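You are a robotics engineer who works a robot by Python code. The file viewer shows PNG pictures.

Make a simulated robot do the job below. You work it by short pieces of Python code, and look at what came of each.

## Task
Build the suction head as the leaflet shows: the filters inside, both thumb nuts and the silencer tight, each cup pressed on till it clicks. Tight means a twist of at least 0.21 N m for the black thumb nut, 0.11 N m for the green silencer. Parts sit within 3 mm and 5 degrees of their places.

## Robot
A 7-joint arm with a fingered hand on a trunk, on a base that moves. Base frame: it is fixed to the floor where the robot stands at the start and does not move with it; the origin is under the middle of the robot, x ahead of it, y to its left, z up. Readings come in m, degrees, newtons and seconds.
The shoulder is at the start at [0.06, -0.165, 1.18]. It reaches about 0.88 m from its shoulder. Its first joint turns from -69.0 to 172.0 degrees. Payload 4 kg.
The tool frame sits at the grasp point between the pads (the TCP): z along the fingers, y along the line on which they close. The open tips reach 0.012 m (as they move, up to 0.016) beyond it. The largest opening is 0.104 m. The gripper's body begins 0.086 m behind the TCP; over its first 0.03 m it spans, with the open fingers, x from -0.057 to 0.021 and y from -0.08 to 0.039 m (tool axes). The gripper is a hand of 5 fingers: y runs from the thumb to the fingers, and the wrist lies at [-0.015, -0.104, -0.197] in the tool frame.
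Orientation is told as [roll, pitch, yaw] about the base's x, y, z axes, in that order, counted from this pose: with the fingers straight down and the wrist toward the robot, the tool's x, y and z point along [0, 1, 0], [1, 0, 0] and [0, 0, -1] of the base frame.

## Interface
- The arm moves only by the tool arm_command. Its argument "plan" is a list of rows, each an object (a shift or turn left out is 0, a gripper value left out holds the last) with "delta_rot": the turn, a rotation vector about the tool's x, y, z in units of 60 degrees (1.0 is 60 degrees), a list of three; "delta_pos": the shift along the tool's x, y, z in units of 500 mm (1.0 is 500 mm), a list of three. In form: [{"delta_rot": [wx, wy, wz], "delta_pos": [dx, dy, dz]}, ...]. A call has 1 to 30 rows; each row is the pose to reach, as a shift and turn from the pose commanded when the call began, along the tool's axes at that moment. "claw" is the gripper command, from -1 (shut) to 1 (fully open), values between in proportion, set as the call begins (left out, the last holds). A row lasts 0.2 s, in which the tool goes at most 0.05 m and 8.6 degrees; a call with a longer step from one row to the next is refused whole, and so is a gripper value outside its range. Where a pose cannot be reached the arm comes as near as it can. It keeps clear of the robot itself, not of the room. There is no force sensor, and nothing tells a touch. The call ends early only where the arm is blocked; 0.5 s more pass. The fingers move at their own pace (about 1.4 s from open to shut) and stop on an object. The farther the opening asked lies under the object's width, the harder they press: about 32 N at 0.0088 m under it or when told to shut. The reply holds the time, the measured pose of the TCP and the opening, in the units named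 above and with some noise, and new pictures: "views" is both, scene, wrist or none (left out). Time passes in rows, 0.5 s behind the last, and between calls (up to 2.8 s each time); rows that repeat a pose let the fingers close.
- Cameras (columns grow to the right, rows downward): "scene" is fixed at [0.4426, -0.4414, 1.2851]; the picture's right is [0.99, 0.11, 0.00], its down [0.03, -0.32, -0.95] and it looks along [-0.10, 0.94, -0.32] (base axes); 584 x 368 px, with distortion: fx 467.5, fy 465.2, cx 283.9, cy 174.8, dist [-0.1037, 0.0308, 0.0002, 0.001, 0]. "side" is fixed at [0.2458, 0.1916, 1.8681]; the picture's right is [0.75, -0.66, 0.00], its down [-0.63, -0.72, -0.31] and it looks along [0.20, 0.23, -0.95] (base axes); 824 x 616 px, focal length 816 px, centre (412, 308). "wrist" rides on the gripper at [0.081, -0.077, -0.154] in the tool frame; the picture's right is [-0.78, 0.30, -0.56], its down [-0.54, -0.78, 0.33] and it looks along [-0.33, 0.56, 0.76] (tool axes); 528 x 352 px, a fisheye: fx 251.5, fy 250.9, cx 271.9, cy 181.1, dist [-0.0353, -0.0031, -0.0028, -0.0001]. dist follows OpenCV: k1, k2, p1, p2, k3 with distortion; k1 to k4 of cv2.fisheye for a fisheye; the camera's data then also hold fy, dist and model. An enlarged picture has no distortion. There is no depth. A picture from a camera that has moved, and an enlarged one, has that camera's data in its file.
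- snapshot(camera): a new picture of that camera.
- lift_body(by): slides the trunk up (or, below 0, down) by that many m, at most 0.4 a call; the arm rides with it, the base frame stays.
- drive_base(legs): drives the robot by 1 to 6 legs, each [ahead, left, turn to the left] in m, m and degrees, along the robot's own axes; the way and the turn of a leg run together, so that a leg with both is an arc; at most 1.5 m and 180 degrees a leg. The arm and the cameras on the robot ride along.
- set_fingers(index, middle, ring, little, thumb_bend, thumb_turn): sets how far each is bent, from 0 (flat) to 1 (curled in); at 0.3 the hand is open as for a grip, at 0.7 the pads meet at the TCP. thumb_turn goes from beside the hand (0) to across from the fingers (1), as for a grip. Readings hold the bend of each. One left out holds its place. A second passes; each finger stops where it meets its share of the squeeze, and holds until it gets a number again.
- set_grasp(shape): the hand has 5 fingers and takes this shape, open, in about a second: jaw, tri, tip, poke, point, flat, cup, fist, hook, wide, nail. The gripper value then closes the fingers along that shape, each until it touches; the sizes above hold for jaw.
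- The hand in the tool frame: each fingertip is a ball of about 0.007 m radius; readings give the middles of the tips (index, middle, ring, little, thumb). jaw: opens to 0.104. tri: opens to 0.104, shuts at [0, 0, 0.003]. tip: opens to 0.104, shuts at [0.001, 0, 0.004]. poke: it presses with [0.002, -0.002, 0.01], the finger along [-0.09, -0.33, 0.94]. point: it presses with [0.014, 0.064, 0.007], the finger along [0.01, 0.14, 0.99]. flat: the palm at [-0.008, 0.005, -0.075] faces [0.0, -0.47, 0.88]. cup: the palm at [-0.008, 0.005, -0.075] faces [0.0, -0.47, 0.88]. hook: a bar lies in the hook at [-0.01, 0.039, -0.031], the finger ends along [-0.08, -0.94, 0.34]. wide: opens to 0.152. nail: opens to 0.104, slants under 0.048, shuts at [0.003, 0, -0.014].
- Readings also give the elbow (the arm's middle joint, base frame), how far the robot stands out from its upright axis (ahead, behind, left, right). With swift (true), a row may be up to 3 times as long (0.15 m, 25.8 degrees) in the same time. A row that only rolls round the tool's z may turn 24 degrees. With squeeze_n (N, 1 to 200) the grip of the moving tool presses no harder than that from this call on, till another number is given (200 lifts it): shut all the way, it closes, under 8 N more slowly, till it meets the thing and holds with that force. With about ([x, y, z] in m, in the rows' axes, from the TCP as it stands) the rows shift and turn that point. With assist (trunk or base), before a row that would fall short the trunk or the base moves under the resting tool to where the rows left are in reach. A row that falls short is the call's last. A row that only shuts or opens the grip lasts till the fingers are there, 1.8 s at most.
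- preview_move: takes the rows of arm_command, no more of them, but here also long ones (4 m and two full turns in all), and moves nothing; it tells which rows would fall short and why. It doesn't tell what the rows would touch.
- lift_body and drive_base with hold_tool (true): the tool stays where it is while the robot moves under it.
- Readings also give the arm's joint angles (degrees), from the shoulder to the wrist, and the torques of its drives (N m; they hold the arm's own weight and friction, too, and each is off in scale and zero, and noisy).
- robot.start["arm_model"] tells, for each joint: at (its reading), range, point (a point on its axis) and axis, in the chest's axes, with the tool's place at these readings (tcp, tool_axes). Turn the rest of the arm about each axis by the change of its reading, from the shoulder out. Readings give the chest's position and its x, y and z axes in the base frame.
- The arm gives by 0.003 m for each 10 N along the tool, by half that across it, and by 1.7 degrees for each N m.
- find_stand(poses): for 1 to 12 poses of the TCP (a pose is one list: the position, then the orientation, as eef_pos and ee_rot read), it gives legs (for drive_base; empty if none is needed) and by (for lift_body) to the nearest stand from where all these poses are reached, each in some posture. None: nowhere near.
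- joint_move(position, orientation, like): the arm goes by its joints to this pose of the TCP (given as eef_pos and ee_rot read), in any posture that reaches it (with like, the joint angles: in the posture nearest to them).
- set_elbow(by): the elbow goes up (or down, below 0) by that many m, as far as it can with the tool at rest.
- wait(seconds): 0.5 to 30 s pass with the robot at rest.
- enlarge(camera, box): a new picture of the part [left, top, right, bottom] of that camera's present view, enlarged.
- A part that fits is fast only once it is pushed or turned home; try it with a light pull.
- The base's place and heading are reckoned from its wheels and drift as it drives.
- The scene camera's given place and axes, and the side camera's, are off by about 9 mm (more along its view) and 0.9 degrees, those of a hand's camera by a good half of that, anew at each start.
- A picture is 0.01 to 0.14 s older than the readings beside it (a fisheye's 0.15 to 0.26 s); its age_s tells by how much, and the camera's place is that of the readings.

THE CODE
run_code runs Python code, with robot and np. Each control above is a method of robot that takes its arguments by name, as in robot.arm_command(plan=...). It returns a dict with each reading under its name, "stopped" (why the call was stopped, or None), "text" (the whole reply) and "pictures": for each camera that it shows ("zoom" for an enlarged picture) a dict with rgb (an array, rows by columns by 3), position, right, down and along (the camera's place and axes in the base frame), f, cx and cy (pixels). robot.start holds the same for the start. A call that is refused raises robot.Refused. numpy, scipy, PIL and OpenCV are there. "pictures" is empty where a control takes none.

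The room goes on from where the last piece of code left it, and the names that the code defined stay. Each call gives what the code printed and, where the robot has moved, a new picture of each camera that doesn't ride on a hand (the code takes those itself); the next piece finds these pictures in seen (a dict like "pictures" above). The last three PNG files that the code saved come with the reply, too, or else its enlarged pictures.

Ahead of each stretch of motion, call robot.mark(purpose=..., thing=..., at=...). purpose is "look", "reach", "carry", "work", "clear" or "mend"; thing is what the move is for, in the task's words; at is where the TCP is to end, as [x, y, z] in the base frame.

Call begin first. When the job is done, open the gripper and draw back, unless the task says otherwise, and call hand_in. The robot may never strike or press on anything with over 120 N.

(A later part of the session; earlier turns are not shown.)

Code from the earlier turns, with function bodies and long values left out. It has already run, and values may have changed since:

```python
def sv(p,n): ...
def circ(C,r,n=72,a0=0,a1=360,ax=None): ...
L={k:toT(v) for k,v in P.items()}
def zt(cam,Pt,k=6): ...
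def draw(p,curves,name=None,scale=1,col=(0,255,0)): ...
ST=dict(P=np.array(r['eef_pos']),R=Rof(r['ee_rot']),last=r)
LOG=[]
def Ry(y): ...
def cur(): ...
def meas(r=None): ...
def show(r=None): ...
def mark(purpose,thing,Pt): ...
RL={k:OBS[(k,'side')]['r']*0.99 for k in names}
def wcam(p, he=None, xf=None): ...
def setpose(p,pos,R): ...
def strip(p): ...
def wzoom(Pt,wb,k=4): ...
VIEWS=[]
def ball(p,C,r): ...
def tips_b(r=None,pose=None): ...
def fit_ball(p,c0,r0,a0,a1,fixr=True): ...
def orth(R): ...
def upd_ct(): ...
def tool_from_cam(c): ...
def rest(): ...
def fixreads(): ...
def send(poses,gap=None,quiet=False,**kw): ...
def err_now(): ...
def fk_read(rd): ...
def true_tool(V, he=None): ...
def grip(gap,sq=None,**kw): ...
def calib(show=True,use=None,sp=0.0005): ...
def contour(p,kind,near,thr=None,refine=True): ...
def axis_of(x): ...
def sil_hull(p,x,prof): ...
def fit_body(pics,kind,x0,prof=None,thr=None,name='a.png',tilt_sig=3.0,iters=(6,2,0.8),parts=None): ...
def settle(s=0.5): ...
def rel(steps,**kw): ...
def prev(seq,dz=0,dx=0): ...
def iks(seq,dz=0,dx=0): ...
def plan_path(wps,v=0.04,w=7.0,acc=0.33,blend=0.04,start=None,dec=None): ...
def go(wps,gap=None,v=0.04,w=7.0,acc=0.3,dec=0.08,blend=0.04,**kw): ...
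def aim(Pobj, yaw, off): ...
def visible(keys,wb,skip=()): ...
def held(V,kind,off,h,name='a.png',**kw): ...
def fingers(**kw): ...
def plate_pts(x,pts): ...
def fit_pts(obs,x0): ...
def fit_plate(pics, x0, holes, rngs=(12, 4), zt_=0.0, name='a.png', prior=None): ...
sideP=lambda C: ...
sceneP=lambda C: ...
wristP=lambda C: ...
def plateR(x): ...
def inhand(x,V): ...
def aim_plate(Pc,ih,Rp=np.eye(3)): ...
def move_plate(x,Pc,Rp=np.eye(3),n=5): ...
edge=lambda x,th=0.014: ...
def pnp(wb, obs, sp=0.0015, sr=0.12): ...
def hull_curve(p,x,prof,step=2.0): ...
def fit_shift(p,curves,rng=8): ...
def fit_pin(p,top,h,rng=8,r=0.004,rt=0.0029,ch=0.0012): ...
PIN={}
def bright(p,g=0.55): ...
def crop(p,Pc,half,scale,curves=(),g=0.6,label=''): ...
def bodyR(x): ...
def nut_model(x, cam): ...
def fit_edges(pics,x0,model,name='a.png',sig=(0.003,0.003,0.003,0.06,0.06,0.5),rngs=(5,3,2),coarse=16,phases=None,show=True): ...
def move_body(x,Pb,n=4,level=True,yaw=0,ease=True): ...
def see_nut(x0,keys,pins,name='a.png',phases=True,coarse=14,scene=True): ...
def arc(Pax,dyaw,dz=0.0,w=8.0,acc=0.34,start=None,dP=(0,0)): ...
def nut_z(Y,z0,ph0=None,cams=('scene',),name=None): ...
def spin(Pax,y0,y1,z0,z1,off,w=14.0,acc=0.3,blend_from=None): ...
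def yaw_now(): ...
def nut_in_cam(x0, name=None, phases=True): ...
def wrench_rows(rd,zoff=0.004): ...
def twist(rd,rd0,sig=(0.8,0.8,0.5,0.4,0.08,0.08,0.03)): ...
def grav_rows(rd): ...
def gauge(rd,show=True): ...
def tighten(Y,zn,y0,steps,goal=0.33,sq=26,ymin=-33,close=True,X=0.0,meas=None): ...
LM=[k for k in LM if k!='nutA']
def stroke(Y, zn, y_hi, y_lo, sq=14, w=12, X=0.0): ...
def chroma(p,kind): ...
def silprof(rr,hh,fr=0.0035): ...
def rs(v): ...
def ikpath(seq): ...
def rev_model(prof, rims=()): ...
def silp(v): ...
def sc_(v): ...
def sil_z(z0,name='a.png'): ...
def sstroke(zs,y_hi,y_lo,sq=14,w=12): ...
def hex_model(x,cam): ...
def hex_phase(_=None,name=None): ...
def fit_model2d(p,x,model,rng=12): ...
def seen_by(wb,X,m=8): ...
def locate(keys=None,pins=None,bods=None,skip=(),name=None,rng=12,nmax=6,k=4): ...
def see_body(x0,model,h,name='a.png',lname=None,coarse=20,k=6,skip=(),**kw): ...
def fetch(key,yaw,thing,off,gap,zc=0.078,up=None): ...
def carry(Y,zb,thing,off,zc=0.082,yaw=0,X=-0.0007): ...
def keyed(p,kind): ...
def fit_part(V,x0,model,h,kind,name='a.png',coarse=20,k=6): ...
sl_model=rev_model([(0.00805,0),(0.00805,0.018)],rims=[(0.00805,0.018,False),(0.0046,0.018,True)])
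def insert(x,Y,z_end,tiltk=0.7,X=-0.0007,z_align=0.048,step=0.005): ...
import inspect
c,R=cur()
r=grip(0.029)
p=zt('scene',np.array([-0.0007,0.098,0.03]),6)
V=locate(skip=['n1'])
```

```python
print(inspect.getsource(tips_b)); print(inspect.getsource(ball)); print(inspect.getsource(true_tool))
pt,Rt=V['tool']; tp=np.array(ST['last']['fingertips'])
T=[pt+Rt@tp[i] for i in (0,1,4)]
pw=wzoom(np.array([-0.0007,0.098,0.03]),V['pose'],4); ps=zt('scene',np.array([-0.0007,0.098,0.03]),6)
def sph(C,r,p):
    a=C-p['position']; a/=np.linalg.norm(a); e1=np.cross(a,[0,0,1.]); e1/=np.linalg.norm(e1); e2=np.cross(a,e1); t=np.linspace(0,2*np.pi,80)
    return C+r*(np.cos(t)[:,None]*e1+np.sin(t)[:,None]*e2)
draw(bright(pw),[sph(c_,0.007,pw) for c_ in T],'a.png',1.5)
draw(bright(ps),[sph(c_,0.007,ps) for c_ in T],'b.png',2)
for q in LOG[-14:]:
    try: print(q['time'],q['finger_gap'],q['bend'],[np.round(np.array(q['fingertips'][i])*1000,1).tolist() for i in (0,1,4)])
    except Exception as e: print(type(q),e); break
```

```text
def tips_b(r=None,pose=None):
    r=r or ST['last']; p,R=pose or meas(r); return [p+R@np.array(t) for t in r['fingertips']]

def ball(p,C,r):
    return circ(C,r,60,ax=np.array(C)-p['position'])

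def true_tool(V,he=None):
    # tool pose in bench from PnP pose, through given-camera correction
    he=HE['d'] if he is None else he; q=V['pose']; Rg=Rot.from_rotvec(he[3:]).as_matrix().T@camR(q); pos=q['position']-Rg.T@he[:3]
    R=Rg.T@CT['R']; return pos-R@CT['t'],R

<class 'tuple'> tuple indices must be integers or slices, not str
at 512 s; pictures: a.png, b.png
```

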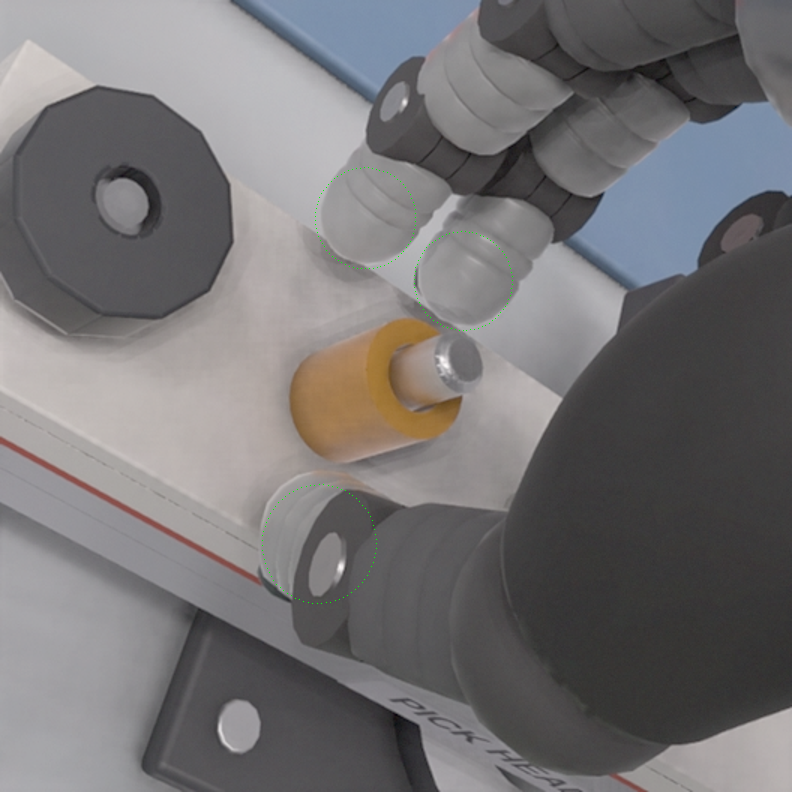

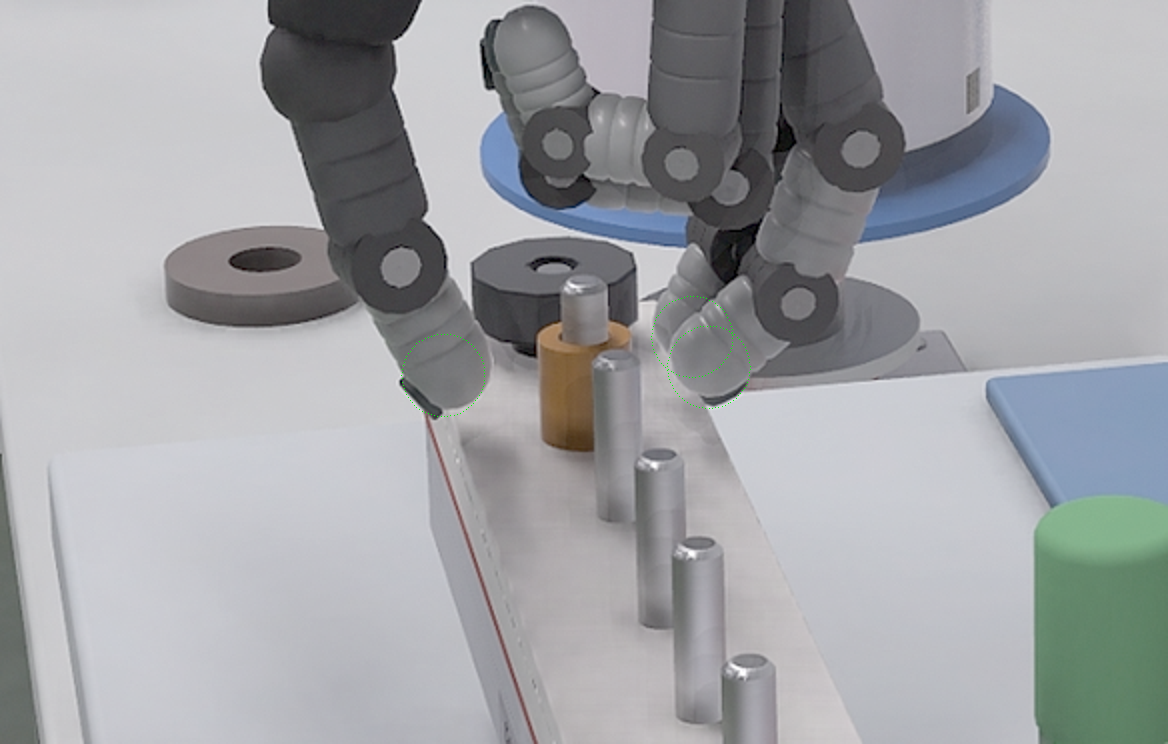

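```python
print(len(LOG), [type(a) for a in LOG[-1]])
for q in LOG[-12:]:
    d=[a for a in q if isinstance(a,dict)]
    if d:
        d=d[0]; print(d['time'],d['finger_gap'],d['bend'],[np.round(np.array(d['fingertips'][i])*1000,1).tolist() for i in (0,1,4)])
    else: print(q)
for V_ in VIEWS[-6:]:
    d=V_['read']; print(d['time'],d['finger_gap'],d['bend'],[np.round(np.array(d['fingertips'][i])*1000,1).tolist() for i in (0,1,4)])
```

```text
226 [<class 'numpy.ndarray'>, <class 'numpy.ndarray'>, <class 'dict'>]
485.9 0.0146 [0.68, 0.65, 1.0, 1.0, 0.62, 1.0] [[8.2, 9.6, 4.1], [-8.2, 13.1, 4.2], [-2.1, -19.8, 2.2]]
487.4 0.0353 [0.56, 0.57, 0.96, 0.97, 0.56, 1.0] [[8.1, 24.3, 3.7], [-9.3, 23.7, 4.6], [-0.2, -25.3, 3.0]]
491.0 0.0348 [0.57, 0.57, 0.95, 0.96, 0.56, 1.0] [[8.7, 23.6, 4.0], [-9.3, 23.7, 4.6], [-0.2, -25.3, 3.0]]
492.5 0.0164 [0.65, 0.65, 0.98, 0.99, 0.61, 1.0] [[9.0, 13.3, 4.0], [-9.2, 13.8, 4.4], [-0.3, -19.5, 2.9]]
495.7 0.0125 [0.7, 0.65, 1.0, 1.0, 0.62, 1.0] [[8.6, 7.0, 3.2], [-8.5, 13.8, 4.0], [-10.7, -17.0, 0.6]]
498.0 0.0331 [0.57, 0.57, 0.95, 0.96, 0.57, 1.0] [[8.7, 24.4, 4.0], [-8.1, 23.9, 4.5], [-0.2, -24.8, 2.9]]
502.3 0.0287 [0.58, 0.59, 0.95, 0.96, 0.59, 1.0] [[9.8, 22.2, 4.2], [-7.8, 22.3, 4.1], [0.6, -23.2, 3.2]]
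503.6 0.007 [0.7, 0.66, 0.96, 0.97, 0.66, 1.0] [[9.3, 5.8, 3.0], [-8.2, 11.9, 4.3], [1.4, -11.4, 2.1]]
506.5 0.006 [0.7, 0.66, 1.0, 1.0, 0.66, 1.0] [[9.2, 5.0, 4.7], [-8.2, 11.9, 4.3], [0.5, -11.9, 3.1]]
508.9 0.0046 [0.72, 0.67, 1.0, 1.0, 0.68, 1.0] [[7.9, 2.6, 2.0], [-7.7, 9.8, 4.1], [-0.6, -8.3, 1.7]]
510.4 0.0034 [0.7, 0.69, 1.0, 1.0, 0.74, 1.0] [[9.4, 5.4, 4.5], [-8.6, 9.0, 3.3], [1.6, 0.6, -1.3]]
512.0 0.028 [0.59, 0.59, 0.95, 0.96, 0.59, 1.0] [[9.4, 21.1, 4.6], [-8.2, 21.1, 4.1], [0.5, -23.1, 3.2]]
418.5 0.017 [0.67, 0.63, 1.0, 1.0, 0.62, 1.0] [[8.8, 12.9, 3.8], [-9.5, 16.2, 4.3], [-0.2, -17.1, 3.4]]
420.7 0.0177 [0.67, 0.63, 1.0, 1.0, 0.62, 1.0] [[8.8, 12.9, 3.8], [-9.5, 16.2, 4.3], [-0.2, -17.1, 3.4]]
424.2 0.0177 [0.66, 0.63, 1.0, 1.0, 0.62, 1.0] [[8.8, 11.9, 3.8], [-9.3, 16.6, 2.8], [0.2, -17.6, 1.9]]
507.0 0.0057 [0.71, 0.67, 1.0, 1.0, 0.67, 1.0] [[7.5, 5.1, 2.3], [-8.2, 11.9, 4.3], [0.5, -11.9, 3.1]]
510.9 0.0031 [0.7, 0.69, 1.0, 1.0, 0.74, 1.0] [[9.4, 5.4, 4.5], [-8.6, 9.0, 3.3], [1.6, 0.6, -1.3]]
512.0 0.028 [0.59, 0.59, 0.95, 0.96, 0.59, 1.0] [[9.4, 21.1, 4.6], [-8.2, 21.1, 4.1], [0.5, -23.1, 3.2]]
at 512 s; pictures: none, as the robot has not moved
```

```python
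PIN['n1']['h']=0.008
SLOFF=np.array([0.0010,-0.0012,0.0147])
r=fetch('sl1',0,'sleeve',SLOFF,0.029); settle()
V=locate(skip=['sl1'])
pt,Rt=V['tool']; print('sleeve in tool',np.round(Rt.T@(np.r_[L['sl1'][:2],-0.0558]-pt)*1000,2))
x=fit_part(V,np.r_[L['sl1'][:2],-0.0558,0,0,0],sl_model,0.018,'sleeve')
```

```text
t515.6 cmd [285.7 257.5 -40.3] [-0.2 -0.1 -0.1] meas-cmd [2.8 1.4 0.7] [-0.11 -0.06 -0.07] gap 0.0282 q [65.7, -2.0, -97.1, 45.1, 38.3, -50.4, 71.0] chest z 1.3325
    cam-derived - cmd [ 2.6  3.  -0. ] [0.1  0.15 0.1 ]
Traceback (most recent call last):
  File "code116", line 4, in <module>
    V=locate(skip=['sl1'])
  File "code105", line 28, in locate
    if en.max()<0.3 or len(en)<=3: break
       ~~~~~~^^
ValueError: zero-size array to reduction operation maximum which has no identity
at 516 s; pictures: scene, side
```

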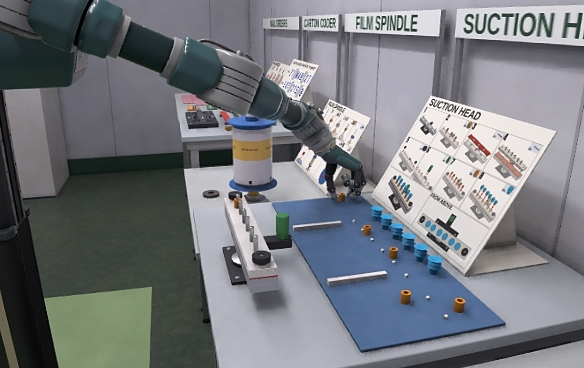

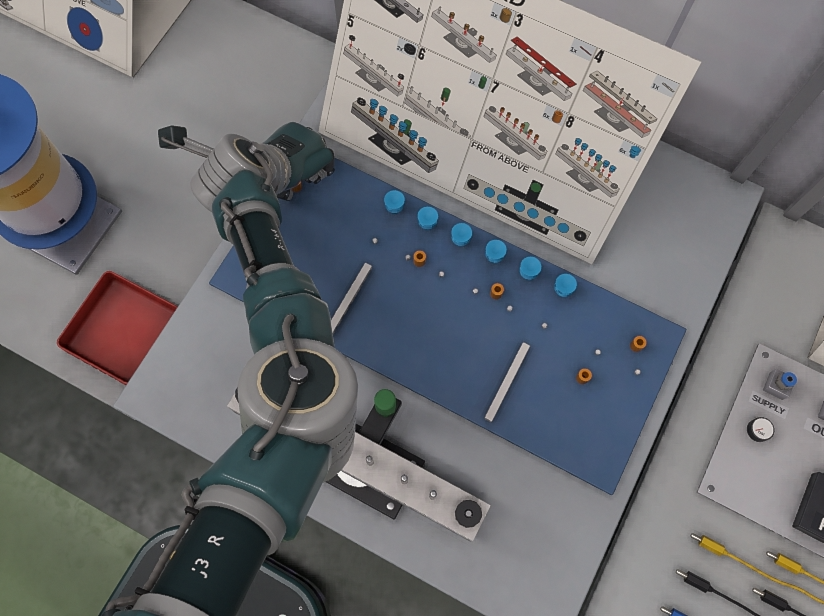

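```python
def near(key,model,h,kind,name='a.png',zb=-0.0558):
    # part standing on the mat, in the tool frame, from the wrist picture alone (height known)
    raw=strip(robot.snapshot(camera='wrist')['pictures']['wrist']); wb=wcam(raw); V=dict(raw=raw,pose=wb); pt,Rt=true_tool(V); V['tool']=(pt,Rt)
    x0=np.r_[L[key][:2],zb,0,0,0]; C=x0[:3]+[0,0,h/2]
    x=fit_edges([keyed(wzoom(C,wb,6),kind)],x0,model,name=name,coarse=30,sig=(0.004,0.004,0.0004,0.002,0.002,0.001),rngs=(7,5,3,2,1.5))
    print('tool',np.round(pt*1000,2),'part in tool',np.round(Rt.T@(x[:3]-pt)*1000,2)); return V,x
V,x=near('sl1',sl_model,0.018,'sleeve')
ps=zt('scene',L['sl1'],6); draw(bright(ps),[ball(ps,c_,0.007) for c_ in [V['tool'][0]+V['tool'][1]@np.array(ST['last']['fingertips'][i]) for i in (0,1,4)]]+[circ(L['sl1'],0.0081,60)],'b.png',2)
```

```text
bottom [286.06 259.79 -57.61] tilt [0.03 0.5 ] phase 30.0
tool [287.98 260.13 -40.27] part in tool [-0.29 -1.91 17.34]
at 516 s; pictures: a.png, b.png
```

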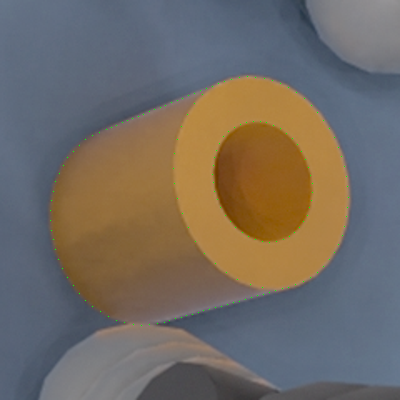

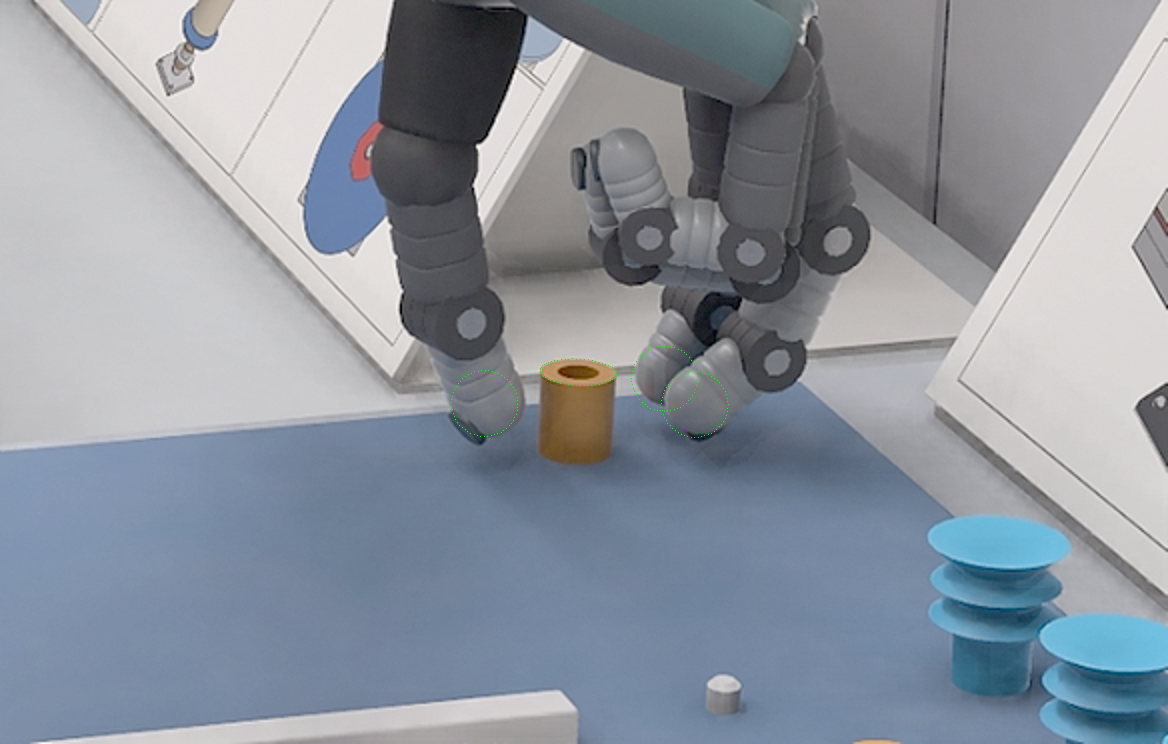

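```python
LM.remove('sl1')
r=grip(0.0,7)
SLH=np.array([-0.0003,-0.002,0.0155])
r=carry(0.0621,0.051,'sleeve',SLH)
print([np.round(np.array(ST['last']['fingertips'][i])*1000,1).tolist() for i in (0,1,4)])
V=locate(skip=['n2'],name='b.png'); x=fit_part(V,np.r_[-0.0007,0.0621,0.051,0,0,0],sl_model,0.018,'sleeve')
```

```text
t517.4 gap 0.0093 bend [0.69, 0.68, 0.96, 0.97, 0.65, 1.0] tips [[9.5, 7.9, 4.1], [-8.3, 10.0, 2.9], [-0.4, -12.6, 2.3]]
t521.1 cmd [ 0.5 61.5 67.3] [-0.2 -0.1 -0.1] meas-cmd [ 2.5  1.3 -0.1] [-0.11 -0.06 -0.07] gap 0.0084 q [66.2, 52.8, -102.0, 136.9, 19.5, -81.8, 94.3] chest z 1.3342
    cam-derived - cmd [ 2.2  0.8 -1.5] [0.1  0.13 0.13]
[[9.3, 9.4, 4.8], [-9.7, 10.3, 3.8], [0.2, -11.7, 2.0]]
tool [ 2.1  62.35 65.47] [-0.2   0.01 -0.09] true-cmd [ 1.6   0.85 -1.83] [0.05 0.09 0.06] res {'sl3': 0.07, 'cup1': 0.04, 'cup2': 0.02, 'cup3': 0.03, 'n1': 0.08, 'nutL': 0.07}
bottom [ 1.4  62.57 51.37] tilt [0.93 4.62] phase 30.0
   in tool [ 0.27 -0.7  14.1 ]
at 522 s; pictures: scene, side, b.png, a.png
```

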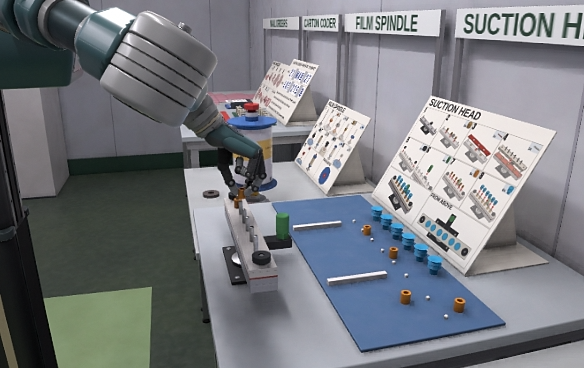

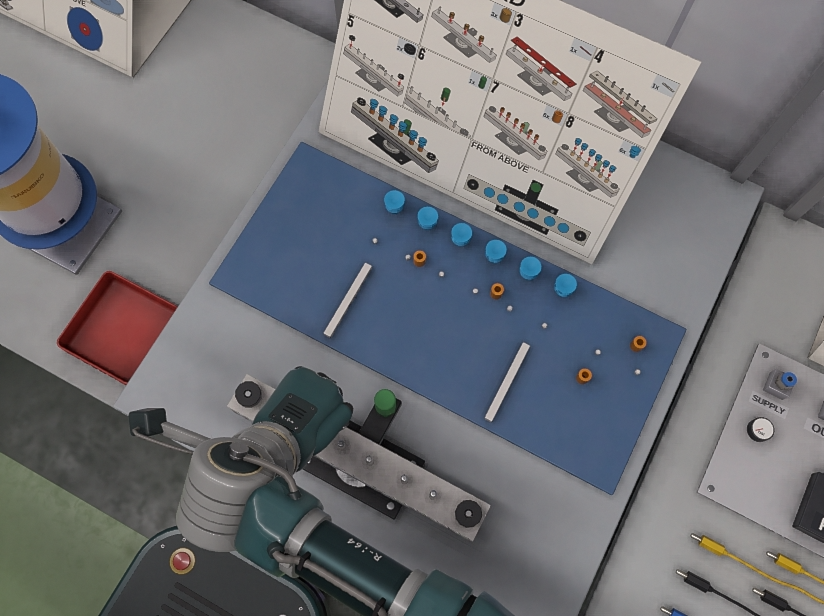

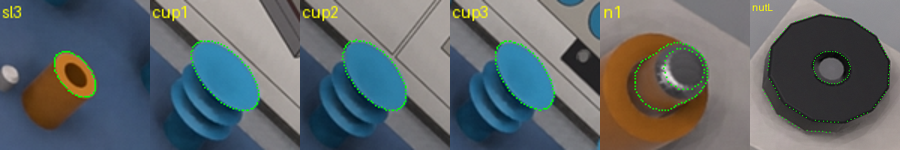

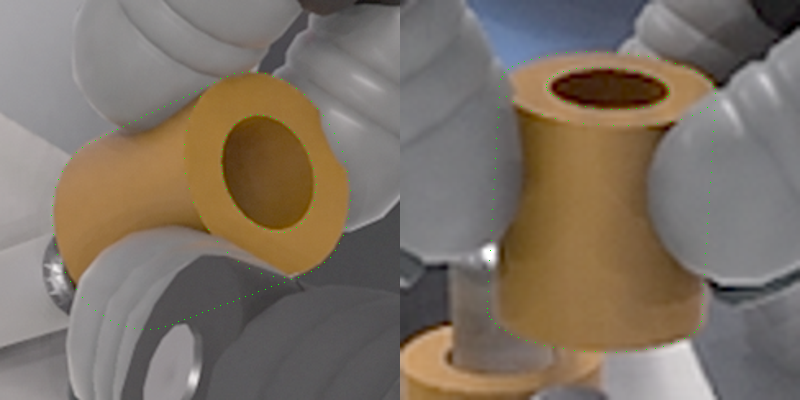

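```python
r=insert(x,0.0621,0.034,tiltk=0.9); gauge(r)
sv(zt('scene',np.array([-0.0007,0.062,0.04]),6),'a.png')
```

```text
t523.8 cmd [-2.7 61.3 49.8] [-1.1 -4.2 -0.1] meas-cmd [0.6 0.8 1.5] [ 0.42 -0.01  0.03] gap 0.0074 q [62.0, 52.2, -104.2, 136.5, 9.5, -82.7, 96.9] chest z 1.3336
    cam-derived - cmd [ 1.8  1.6 -1.7] [0.62 0.03 0.16]
t523.8 yaw -0.1 twist 0.02 F [ 1.1 -0.1  0.2] gap 0.0074
at 524 s; pictures: scene, side, a.png
```

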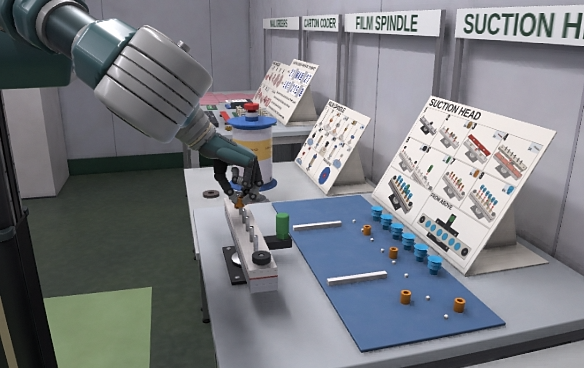

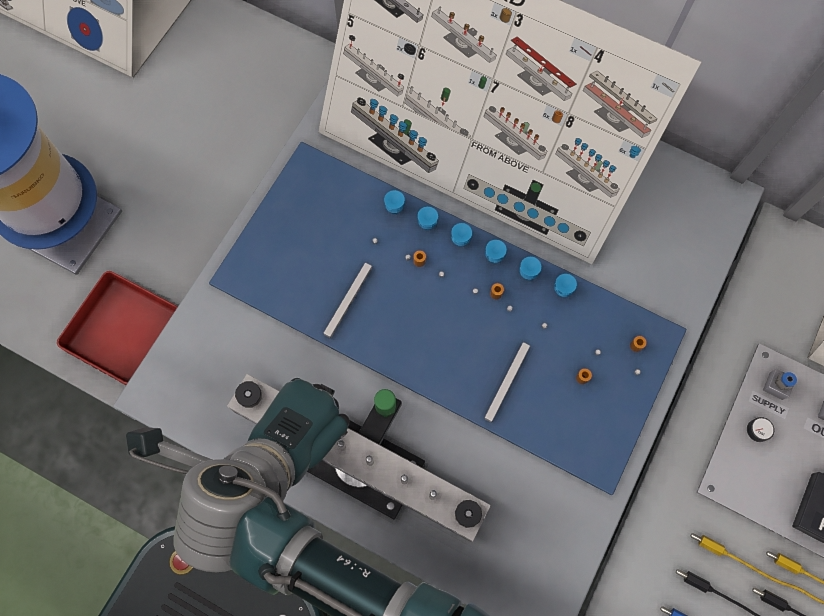

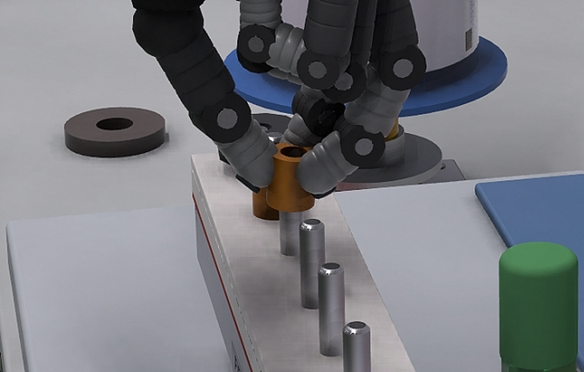

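```python
def hand_pts(gap):
    h=gap/2+0.007; P=[]
    for x_,dx in ((0.0094,0.003),(-0.0082,-0.001)):
        tip=np.array([x_,h,0.004]); dip=tip+[dx,0.0145,-0.0106]; pip=tip+[2*dx,0.025,-0.0365]
        P+=[tip+(dip-tip)*f for f in np.linspace(0,1,4)]+[dip+(pip-dip)*f for f in np.linspace(0.2,1,5)]
    tip=np.array([0.0005,-h-0.001,0.003]); ip=tip+[0,-0.0075,-0.0177]; mp=tip+[0,-0.019,-0.05]
    P+=[tip+(ip-tip)*f for f in np.linspace(0,1,4)]+[ip+(mp-ip)*f for f in np.linspace(0.2,1,5)]
    return np.array(P)
def clear_cups(Pobj,yaw,off,gap,keys):
    R=Ry(yaw); pt=np.array(Pobj)-R@off; H=pt+hand_pts(gap)@R.T; out={}
    for k in keys:
        dr=np.maximum(np.hypot(H[:,0]-L[k][0],H[:,1]-L[k][1])-RL[k],0); dz=np.maximum(H[:,2]-L[k][2],0); out[k]=round((np.hypot(dr,dz).min()-0.0075)*1000,1)
    return out
for k,ys in (('sl3',(0,-15,-28,-40,-50)),('sl4',(0,-30,-50,-60,-76))):
    for y_ in ys: print(k,y_,clear_cups([*L[k][:2],-0.0558],y_,SLOFF,0.026,['cup2','cup3','cup4','cup5']))
c,R=cur(); mark('clear','sleeve',c); r=grip(0.026)
sv(zt('scene',np.array([-0.0007,0.062,0.03]),6),'a.png')
```

```text
sl3 0 {'cup2': np.float64(-7.0), 'cup3': np.float64(5.7), 'cup4': np.float64(53.8), 'cup5': np.float64(103.3)}
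sl3 -15 {'cup2': np.float64(-3.6), 'cup3': np.float64(0.3), 'cup4': np.float64(44.2), 'cup5': np.float64(92.7)}
sl3 -28 {'cup2': np.float64(4.3), 'cup3': np.float64(1.4), 'cup4': np.float64(37.7), 'cup5': np.float64(84.9)}
sl3 -40 {'cup2': np.float64(12.8), 'cup3': np.float64(1.8), 'cup4': np.float64(34.7), 'cup5': np.float64(79.8)}
sl3 -50 {'cup2': np.float64(19.0), 'cup3': np.float64(-0.5), 'cup4': np.float64(34.7), 'cup5': np.float64(77.7)}
sl4 0 {'cup2': np.float64(91.2), 'cup3': np.float64(41.7), 'cup4': np.float64(-6.4), 'cup5': np.float64(-5.5)}
sl4 -30 {'cup2': np.float64(109.3), 'cup3': np.float64(60.5), 'cup4': np.float64(12.9), 'cup5': np.float64(-4.3)}
sl4 -50 {'cup2': np.float64(100.0), 'cup3': np.float64(61.7), 'cup4': np.float64(22.3), 'cup5': np.float64(-7.5)}
sl4 -60 {'cup2': np.float64(94.9), 'cup3': np.float64(56.9), 'cup4': np.float64(26.3), 'cup5': np.float64(-6.0)}
sl4 -76 {'cup2': np.float64(87.3), 'cup3': np.float64(49.1), 'cup4': np.float64(28.7), 'cup5': np.float64(4.1)}
t524.9 gap 0.0264 bend [0.6, 0.6, 0.95, 0.97, 0.6, 1.0] tips [[9.1, 19.2, 4.3], [-9.2, 20.2, 3.3], [0.4, -20.4, 3.4]]
at 525 s; pictures: scene, side, a.png
```

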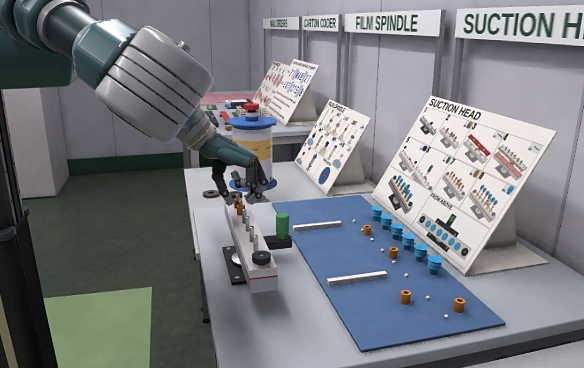

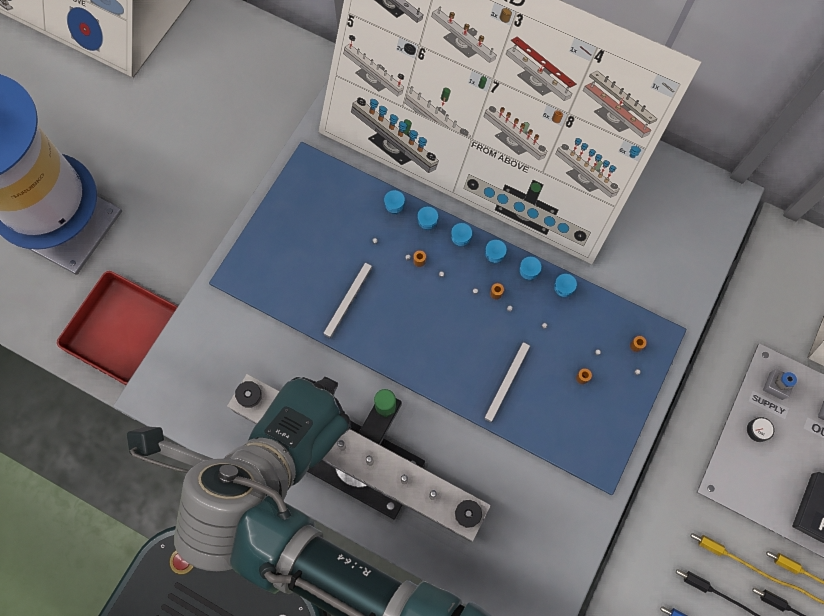

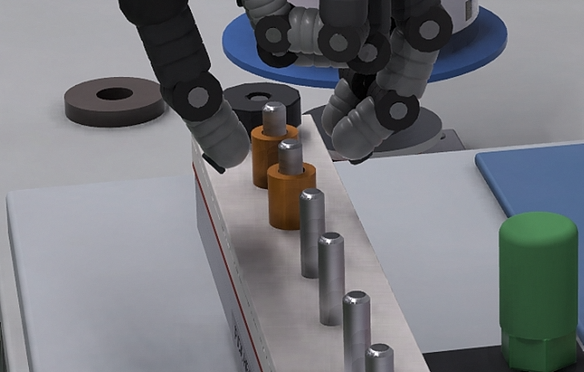

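```python
PIN['n2']['h']=0.008
E=np.array([0.0019,0.0012,-0.0010])
off3=np.array([0.0008,0.0005,0.0150])
for y_ in (-28,-33,-38): print(y_,clear_cups([*L['sl3'][:2],-0.0558],y_,off3,0.026,['cup2','cup3']))
r=fetch('sl3',-33,'sleeve',off3,0.026); settle()
V,x=near('sl3',sl_model,0.018,'sleeve')
pt,Rt=V['tool']; print('by L',np.round(Rt.T@(np.r_[L['sl3'][:2],-0.0558]-pt)*1000,2))
sv(bright(wzoom(L['sl3'],V['pose'],3)),'b.png'); sv(zt('scene',L['sl3'],6),'c.png')
```

```text
-28 {'cup2': np.float64(4.2), 'cup3': np.float64(3.1)}
-33 {'cup2': np.float64(7.5), 'cup3': np.float64(4.8)}
-38 {'cup2': np.float64(10.9), 'cup3': np.float64(4.3)}
t528.2 cmd [265.7  58.1 -39.8] [ -0.2  -0.2 -33.1] meas-cmd [0.9 1.2 1.8] [-0.08 -0.02 -0.27] gap 0.0267 q [63.3, 21.2, -91.7, 66.8, 30.7, -70.0, 96.5] chest z 1.3322
    cam-derived - cmd [ 2.1  1.5 -0.5] [ 0.23 -0.06  0.07]
bottom [269.74  59.15 -58.43] tilt [ 0.38 -0.12] phase 30.0
tool [267.54  59.61 -40.33] part in tool [ 0.79  2.06 18.11]
by L [ 0.51  0.68 15.48]
at 529 s; pictures: scene, side, a.png, b.png, c.png
```

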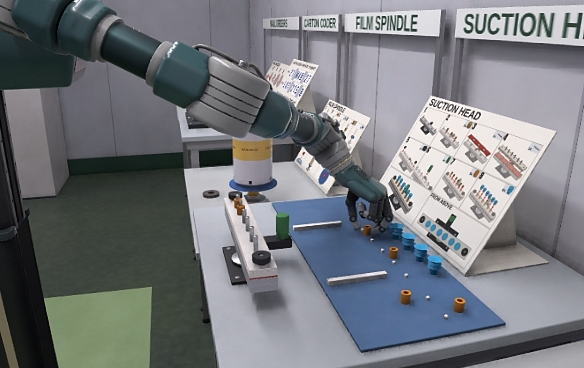

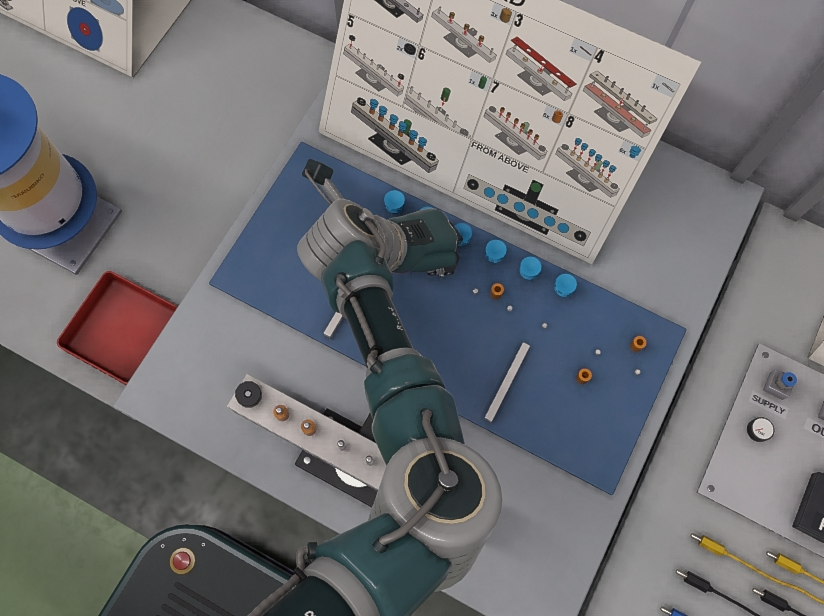

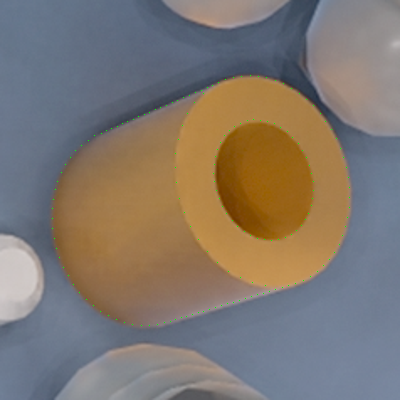

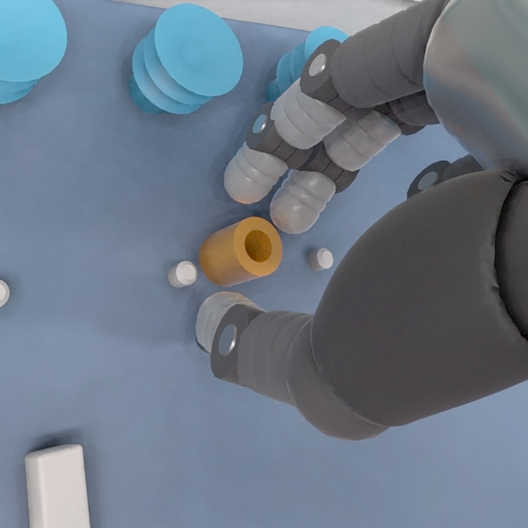

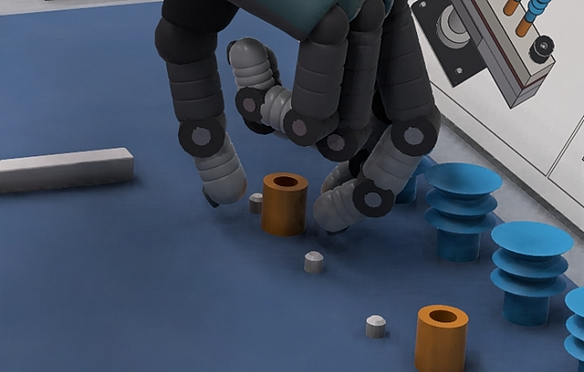

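```python
LM.remove('sl3')
r=grip(0.0,7)
SLH=np.array([0.0005,-0.0005,0.0143])
r=carry(0.0181,0.050,'sleeve',SLH)
print([np.round(np.array(ST['last']['fingertips'][i])*1000,1).tolist() for i in (0,1,4)])
V=locate(skip=['n3'],name='b.png'); x=fit_part(V,np.r_[-0.0007,0.0181,0.050,0,0,0],sl_model,0.018,'sleeve')
```

```text
t530.0 gap 0.0098 bend [0.68, 0.69, 0.96, 0.97, 0.65, 1.0] tips [[9.6, 9.7, 4.0], [-9.1, 8.5, 3.8], [-0.2, -14.2, 3.5]]
t533.5 cmd [-2.1 16.4 65.3] [-0.2 -0.1 -0.1] meas-cmd [2.2 0.7 0.4] [ 0.19  0.04 -0.07] gap 0.0098 q [64.3, 62.8, -100.6, 138.1, 18.5, -74.4, 89.7] chest z 1.3333
    cam-derived - cmd [ 1.1  4.1 -2.1] [0.28 0.21 0.06]
[[9.6, 9.7, 4.0], [-9.6, 8.3, 3.0], [-0.1, -13.4, 2.0]]
tool [-0.43 18.04 62.54] [-0.03  0.1  -0.16] true-cmd [ 1.67  1.64 -2.76] [ 0.22  0.18 -0.01] res {'cup2': 0.03, 'cup1': 0.03, 'cup3': 0.03, 'n1': 0.07, 'n2': 0.06, 'nutL': 0.16}
bottom [-1.35 19.65 48.08] tilt [-0.08  4.02] phase 30.0
   in tool [ 1.61 -0.9  14.46]
at 534 s; pictures: scene, side, b.png, a.png
```

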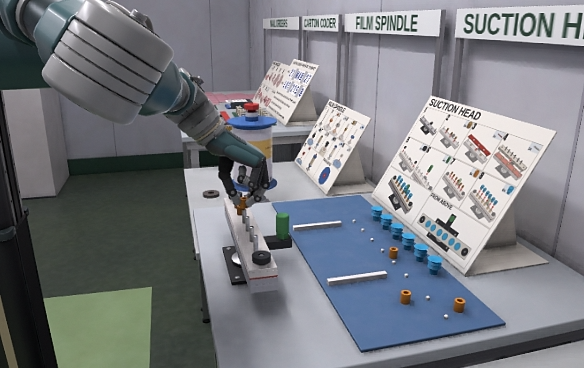

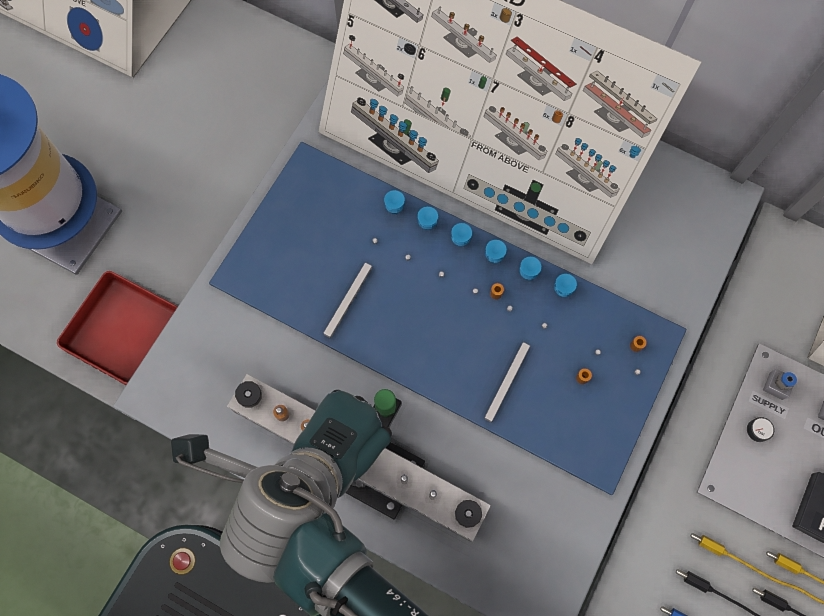

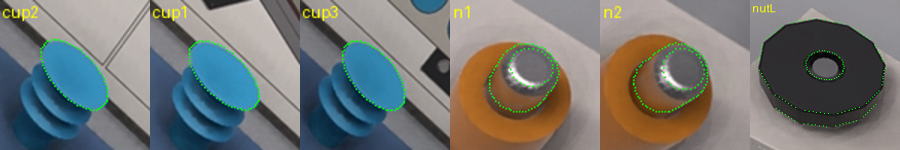

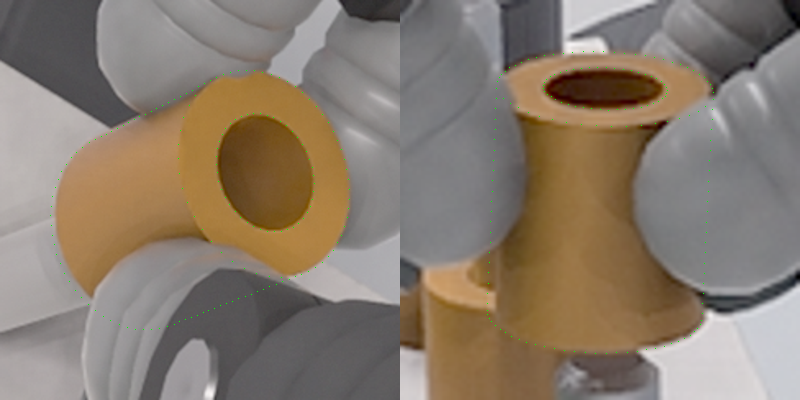

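```python
r=insert(x,0.0181,0.033,tiltk=0.9); gauge(r)
sv(zt('scene',np.array([-0.0007,0.018,0.04]),6),'a.png')
for y_ in (-70,-76,-82,-90):
    print(y_,clear_cups([*L['sl4'][:2],-0.0558],y_,off3,0.026,['cup4','cup5']))
    pg,Rg=aim([*L['sl4'][:2],-0.0558],y_,off3); c0,R0_=cur()
    print(prev([([c0[0],c0[1],0.078],R0_),([pg[0],pg[1],0.058],Rg),(pg,Rg)])[:300])
```

```text
t536.1 cmd [-2.5 14.8 50.1] [-0.2 -3.7 -0.2] meas-cmd [-0.   2.4  0.3] [ 0.11 -0.24 -0.06] gap 0.0089 q [60.2, 62.8, -101.9, 137.6, 8.9, -73.8, 92.8] chest z 1.3321
    cam-derived - cmd [ 1.6  0.8 -2. ] [ 0.25 -0.07  0.07]
t536.1 yaw -0.2 twist 0.03 F [-0.7  0.3 -0.1] gap 0.0089
-70 {'cup4': np.float64(29.1), 'cup5': np.float64(-0.2)}
every row is in reach
-76 {'cup4': np.float64(28.8), 'cup5': np.float64(3.7)}
every row is in reach
-82 {'cup4': np.float64(26.5), 'cup5': np.float64(7.6)}
every row is in reach
-90 {'cup4': np.float64(23.4), 'cup5': np.float64(12.8)}
every row is in reach
at 536 s; pictures: scene, side, a.png
```

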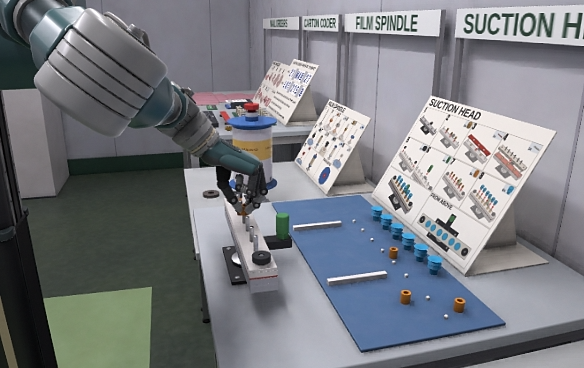

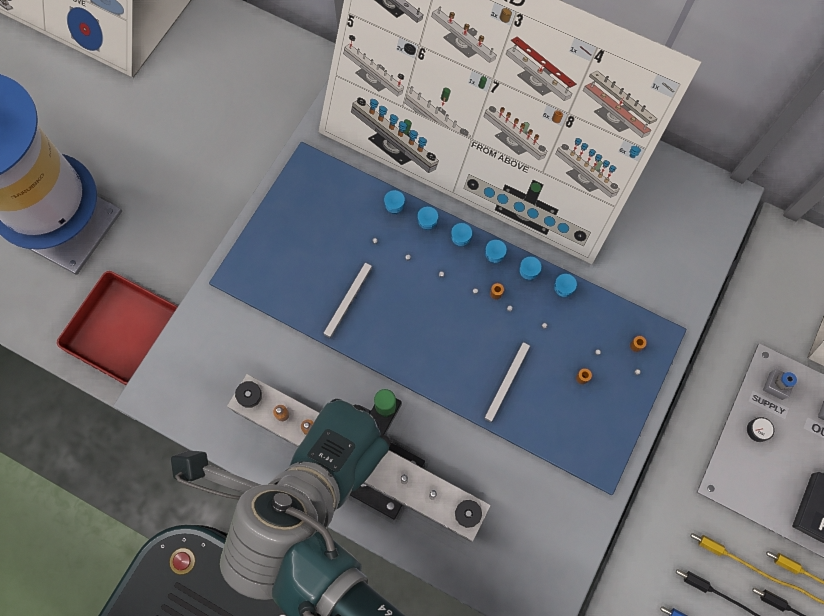

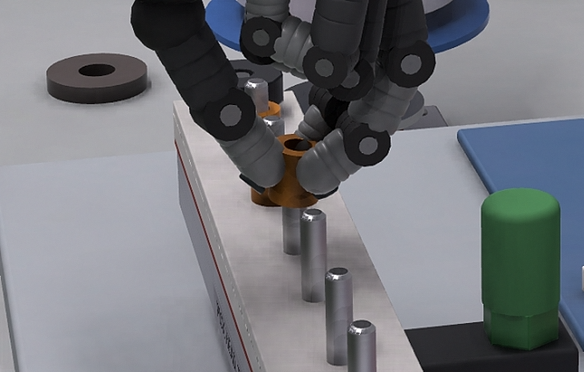

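```python
c,R=cur(); mark('clear','sleeve',c); r=grip(0.026)
sv(zt('scene',np.array([-0.0007,0.018,0.03]),6),'a.png')
p=zt('side',L['sl4'],6)
cv=[circ([x_,y_,-0.051],0.0005,8) for x_ in np.arange(0.25,0.30,0.01) for y_ in np.arange(-0.09,-0.01,0.01)]
R_=Ry(-78); H=np.r_[L['sl4'][:2],-0.0558]-R_@off3+hand_pts(0.026)@R_.T
draw(p,cv+[circ([*H[i,:2],-0.051],0.007,50) for i in (0,9,18)],'b.png',1.3)
```

```text
t537.3 gap 0.0242 bend [0.6, 0.6, 0.95, 0.96, 0.61, 1.0] tips [[8.6, 20.0, 3.8], [-9.0, 20.1, 4.2], [0.5, -20.9, 3.2]]
at 537 s; pictures: scene, side, a.png, b.png
```

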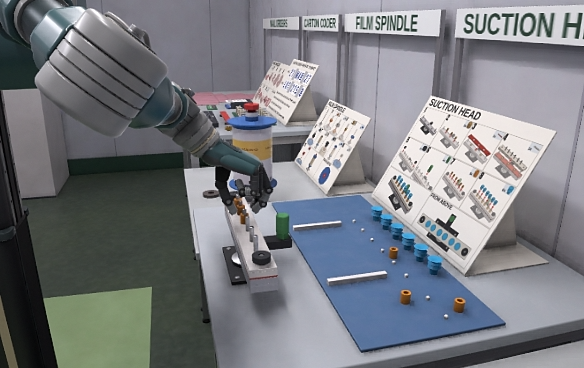

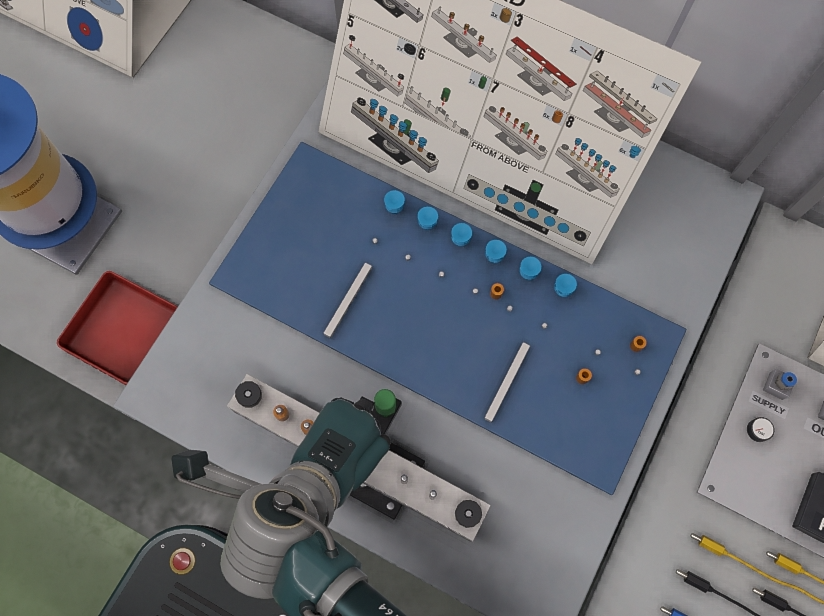

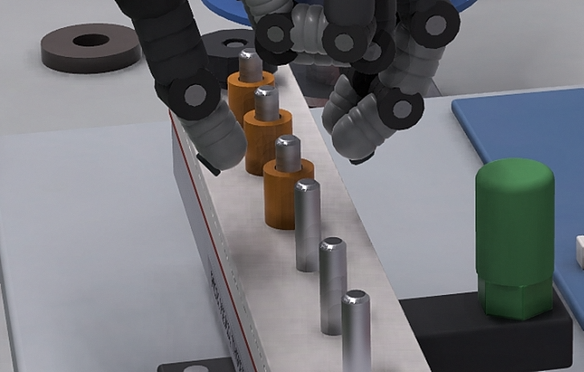

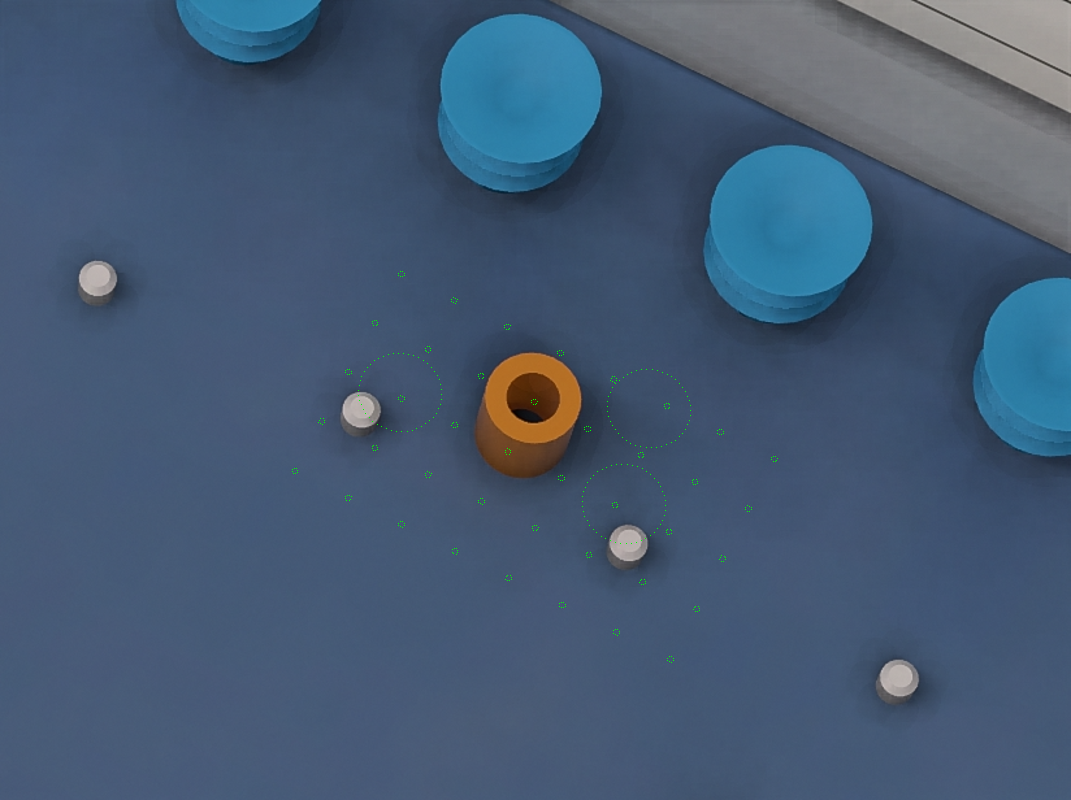

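```python
PIN['n3']['h']=0.008
off4=np.array([0.0006,-0.0005,0.0163])
r=fetch('sl4',-78,'sleeve',off4,0.026); settle()
V,x=near('sl4',sl_model,0.018,'sleeve')
pt,Rt=V['tool']; print('by L',np.round(Rt.T@(np.r_[L['sl4'][:2],-0.0558]-pt)*1000,2))
sv(bright(wzoom(L['sl4'],V['pose'],3)),'b.png'); sv(zt('scene',L['sl4'],6),'c.png')
```

```text
t541.8 cmd [273.3 -52.1 -38.5] [  0.   -0.3 -78.2] meas-cmd [ 2.2 -0.2  0.9] [ 0.12 -0.08  0.23] gap 0.0242 q [62.5, 16.7, -82.8, 45.0, 36.1, -84.7, 115.4] chest z 1.3333
    cam-derived - cmd [ 2.7  1.2 -1.8] [ 0.34 -0.32  0.36]
bottom [276.82 -51.16 -57.87] tilt [ 0.69 -0.05] phase 0.0
tool [276.07 -50.77 -40.02] part in tool [ 0.51  0.54 17.86]
by L [-0.42 -0.58 15.78]
at 542 s; pictures: scene, side, a.png, b.png, c.png
```

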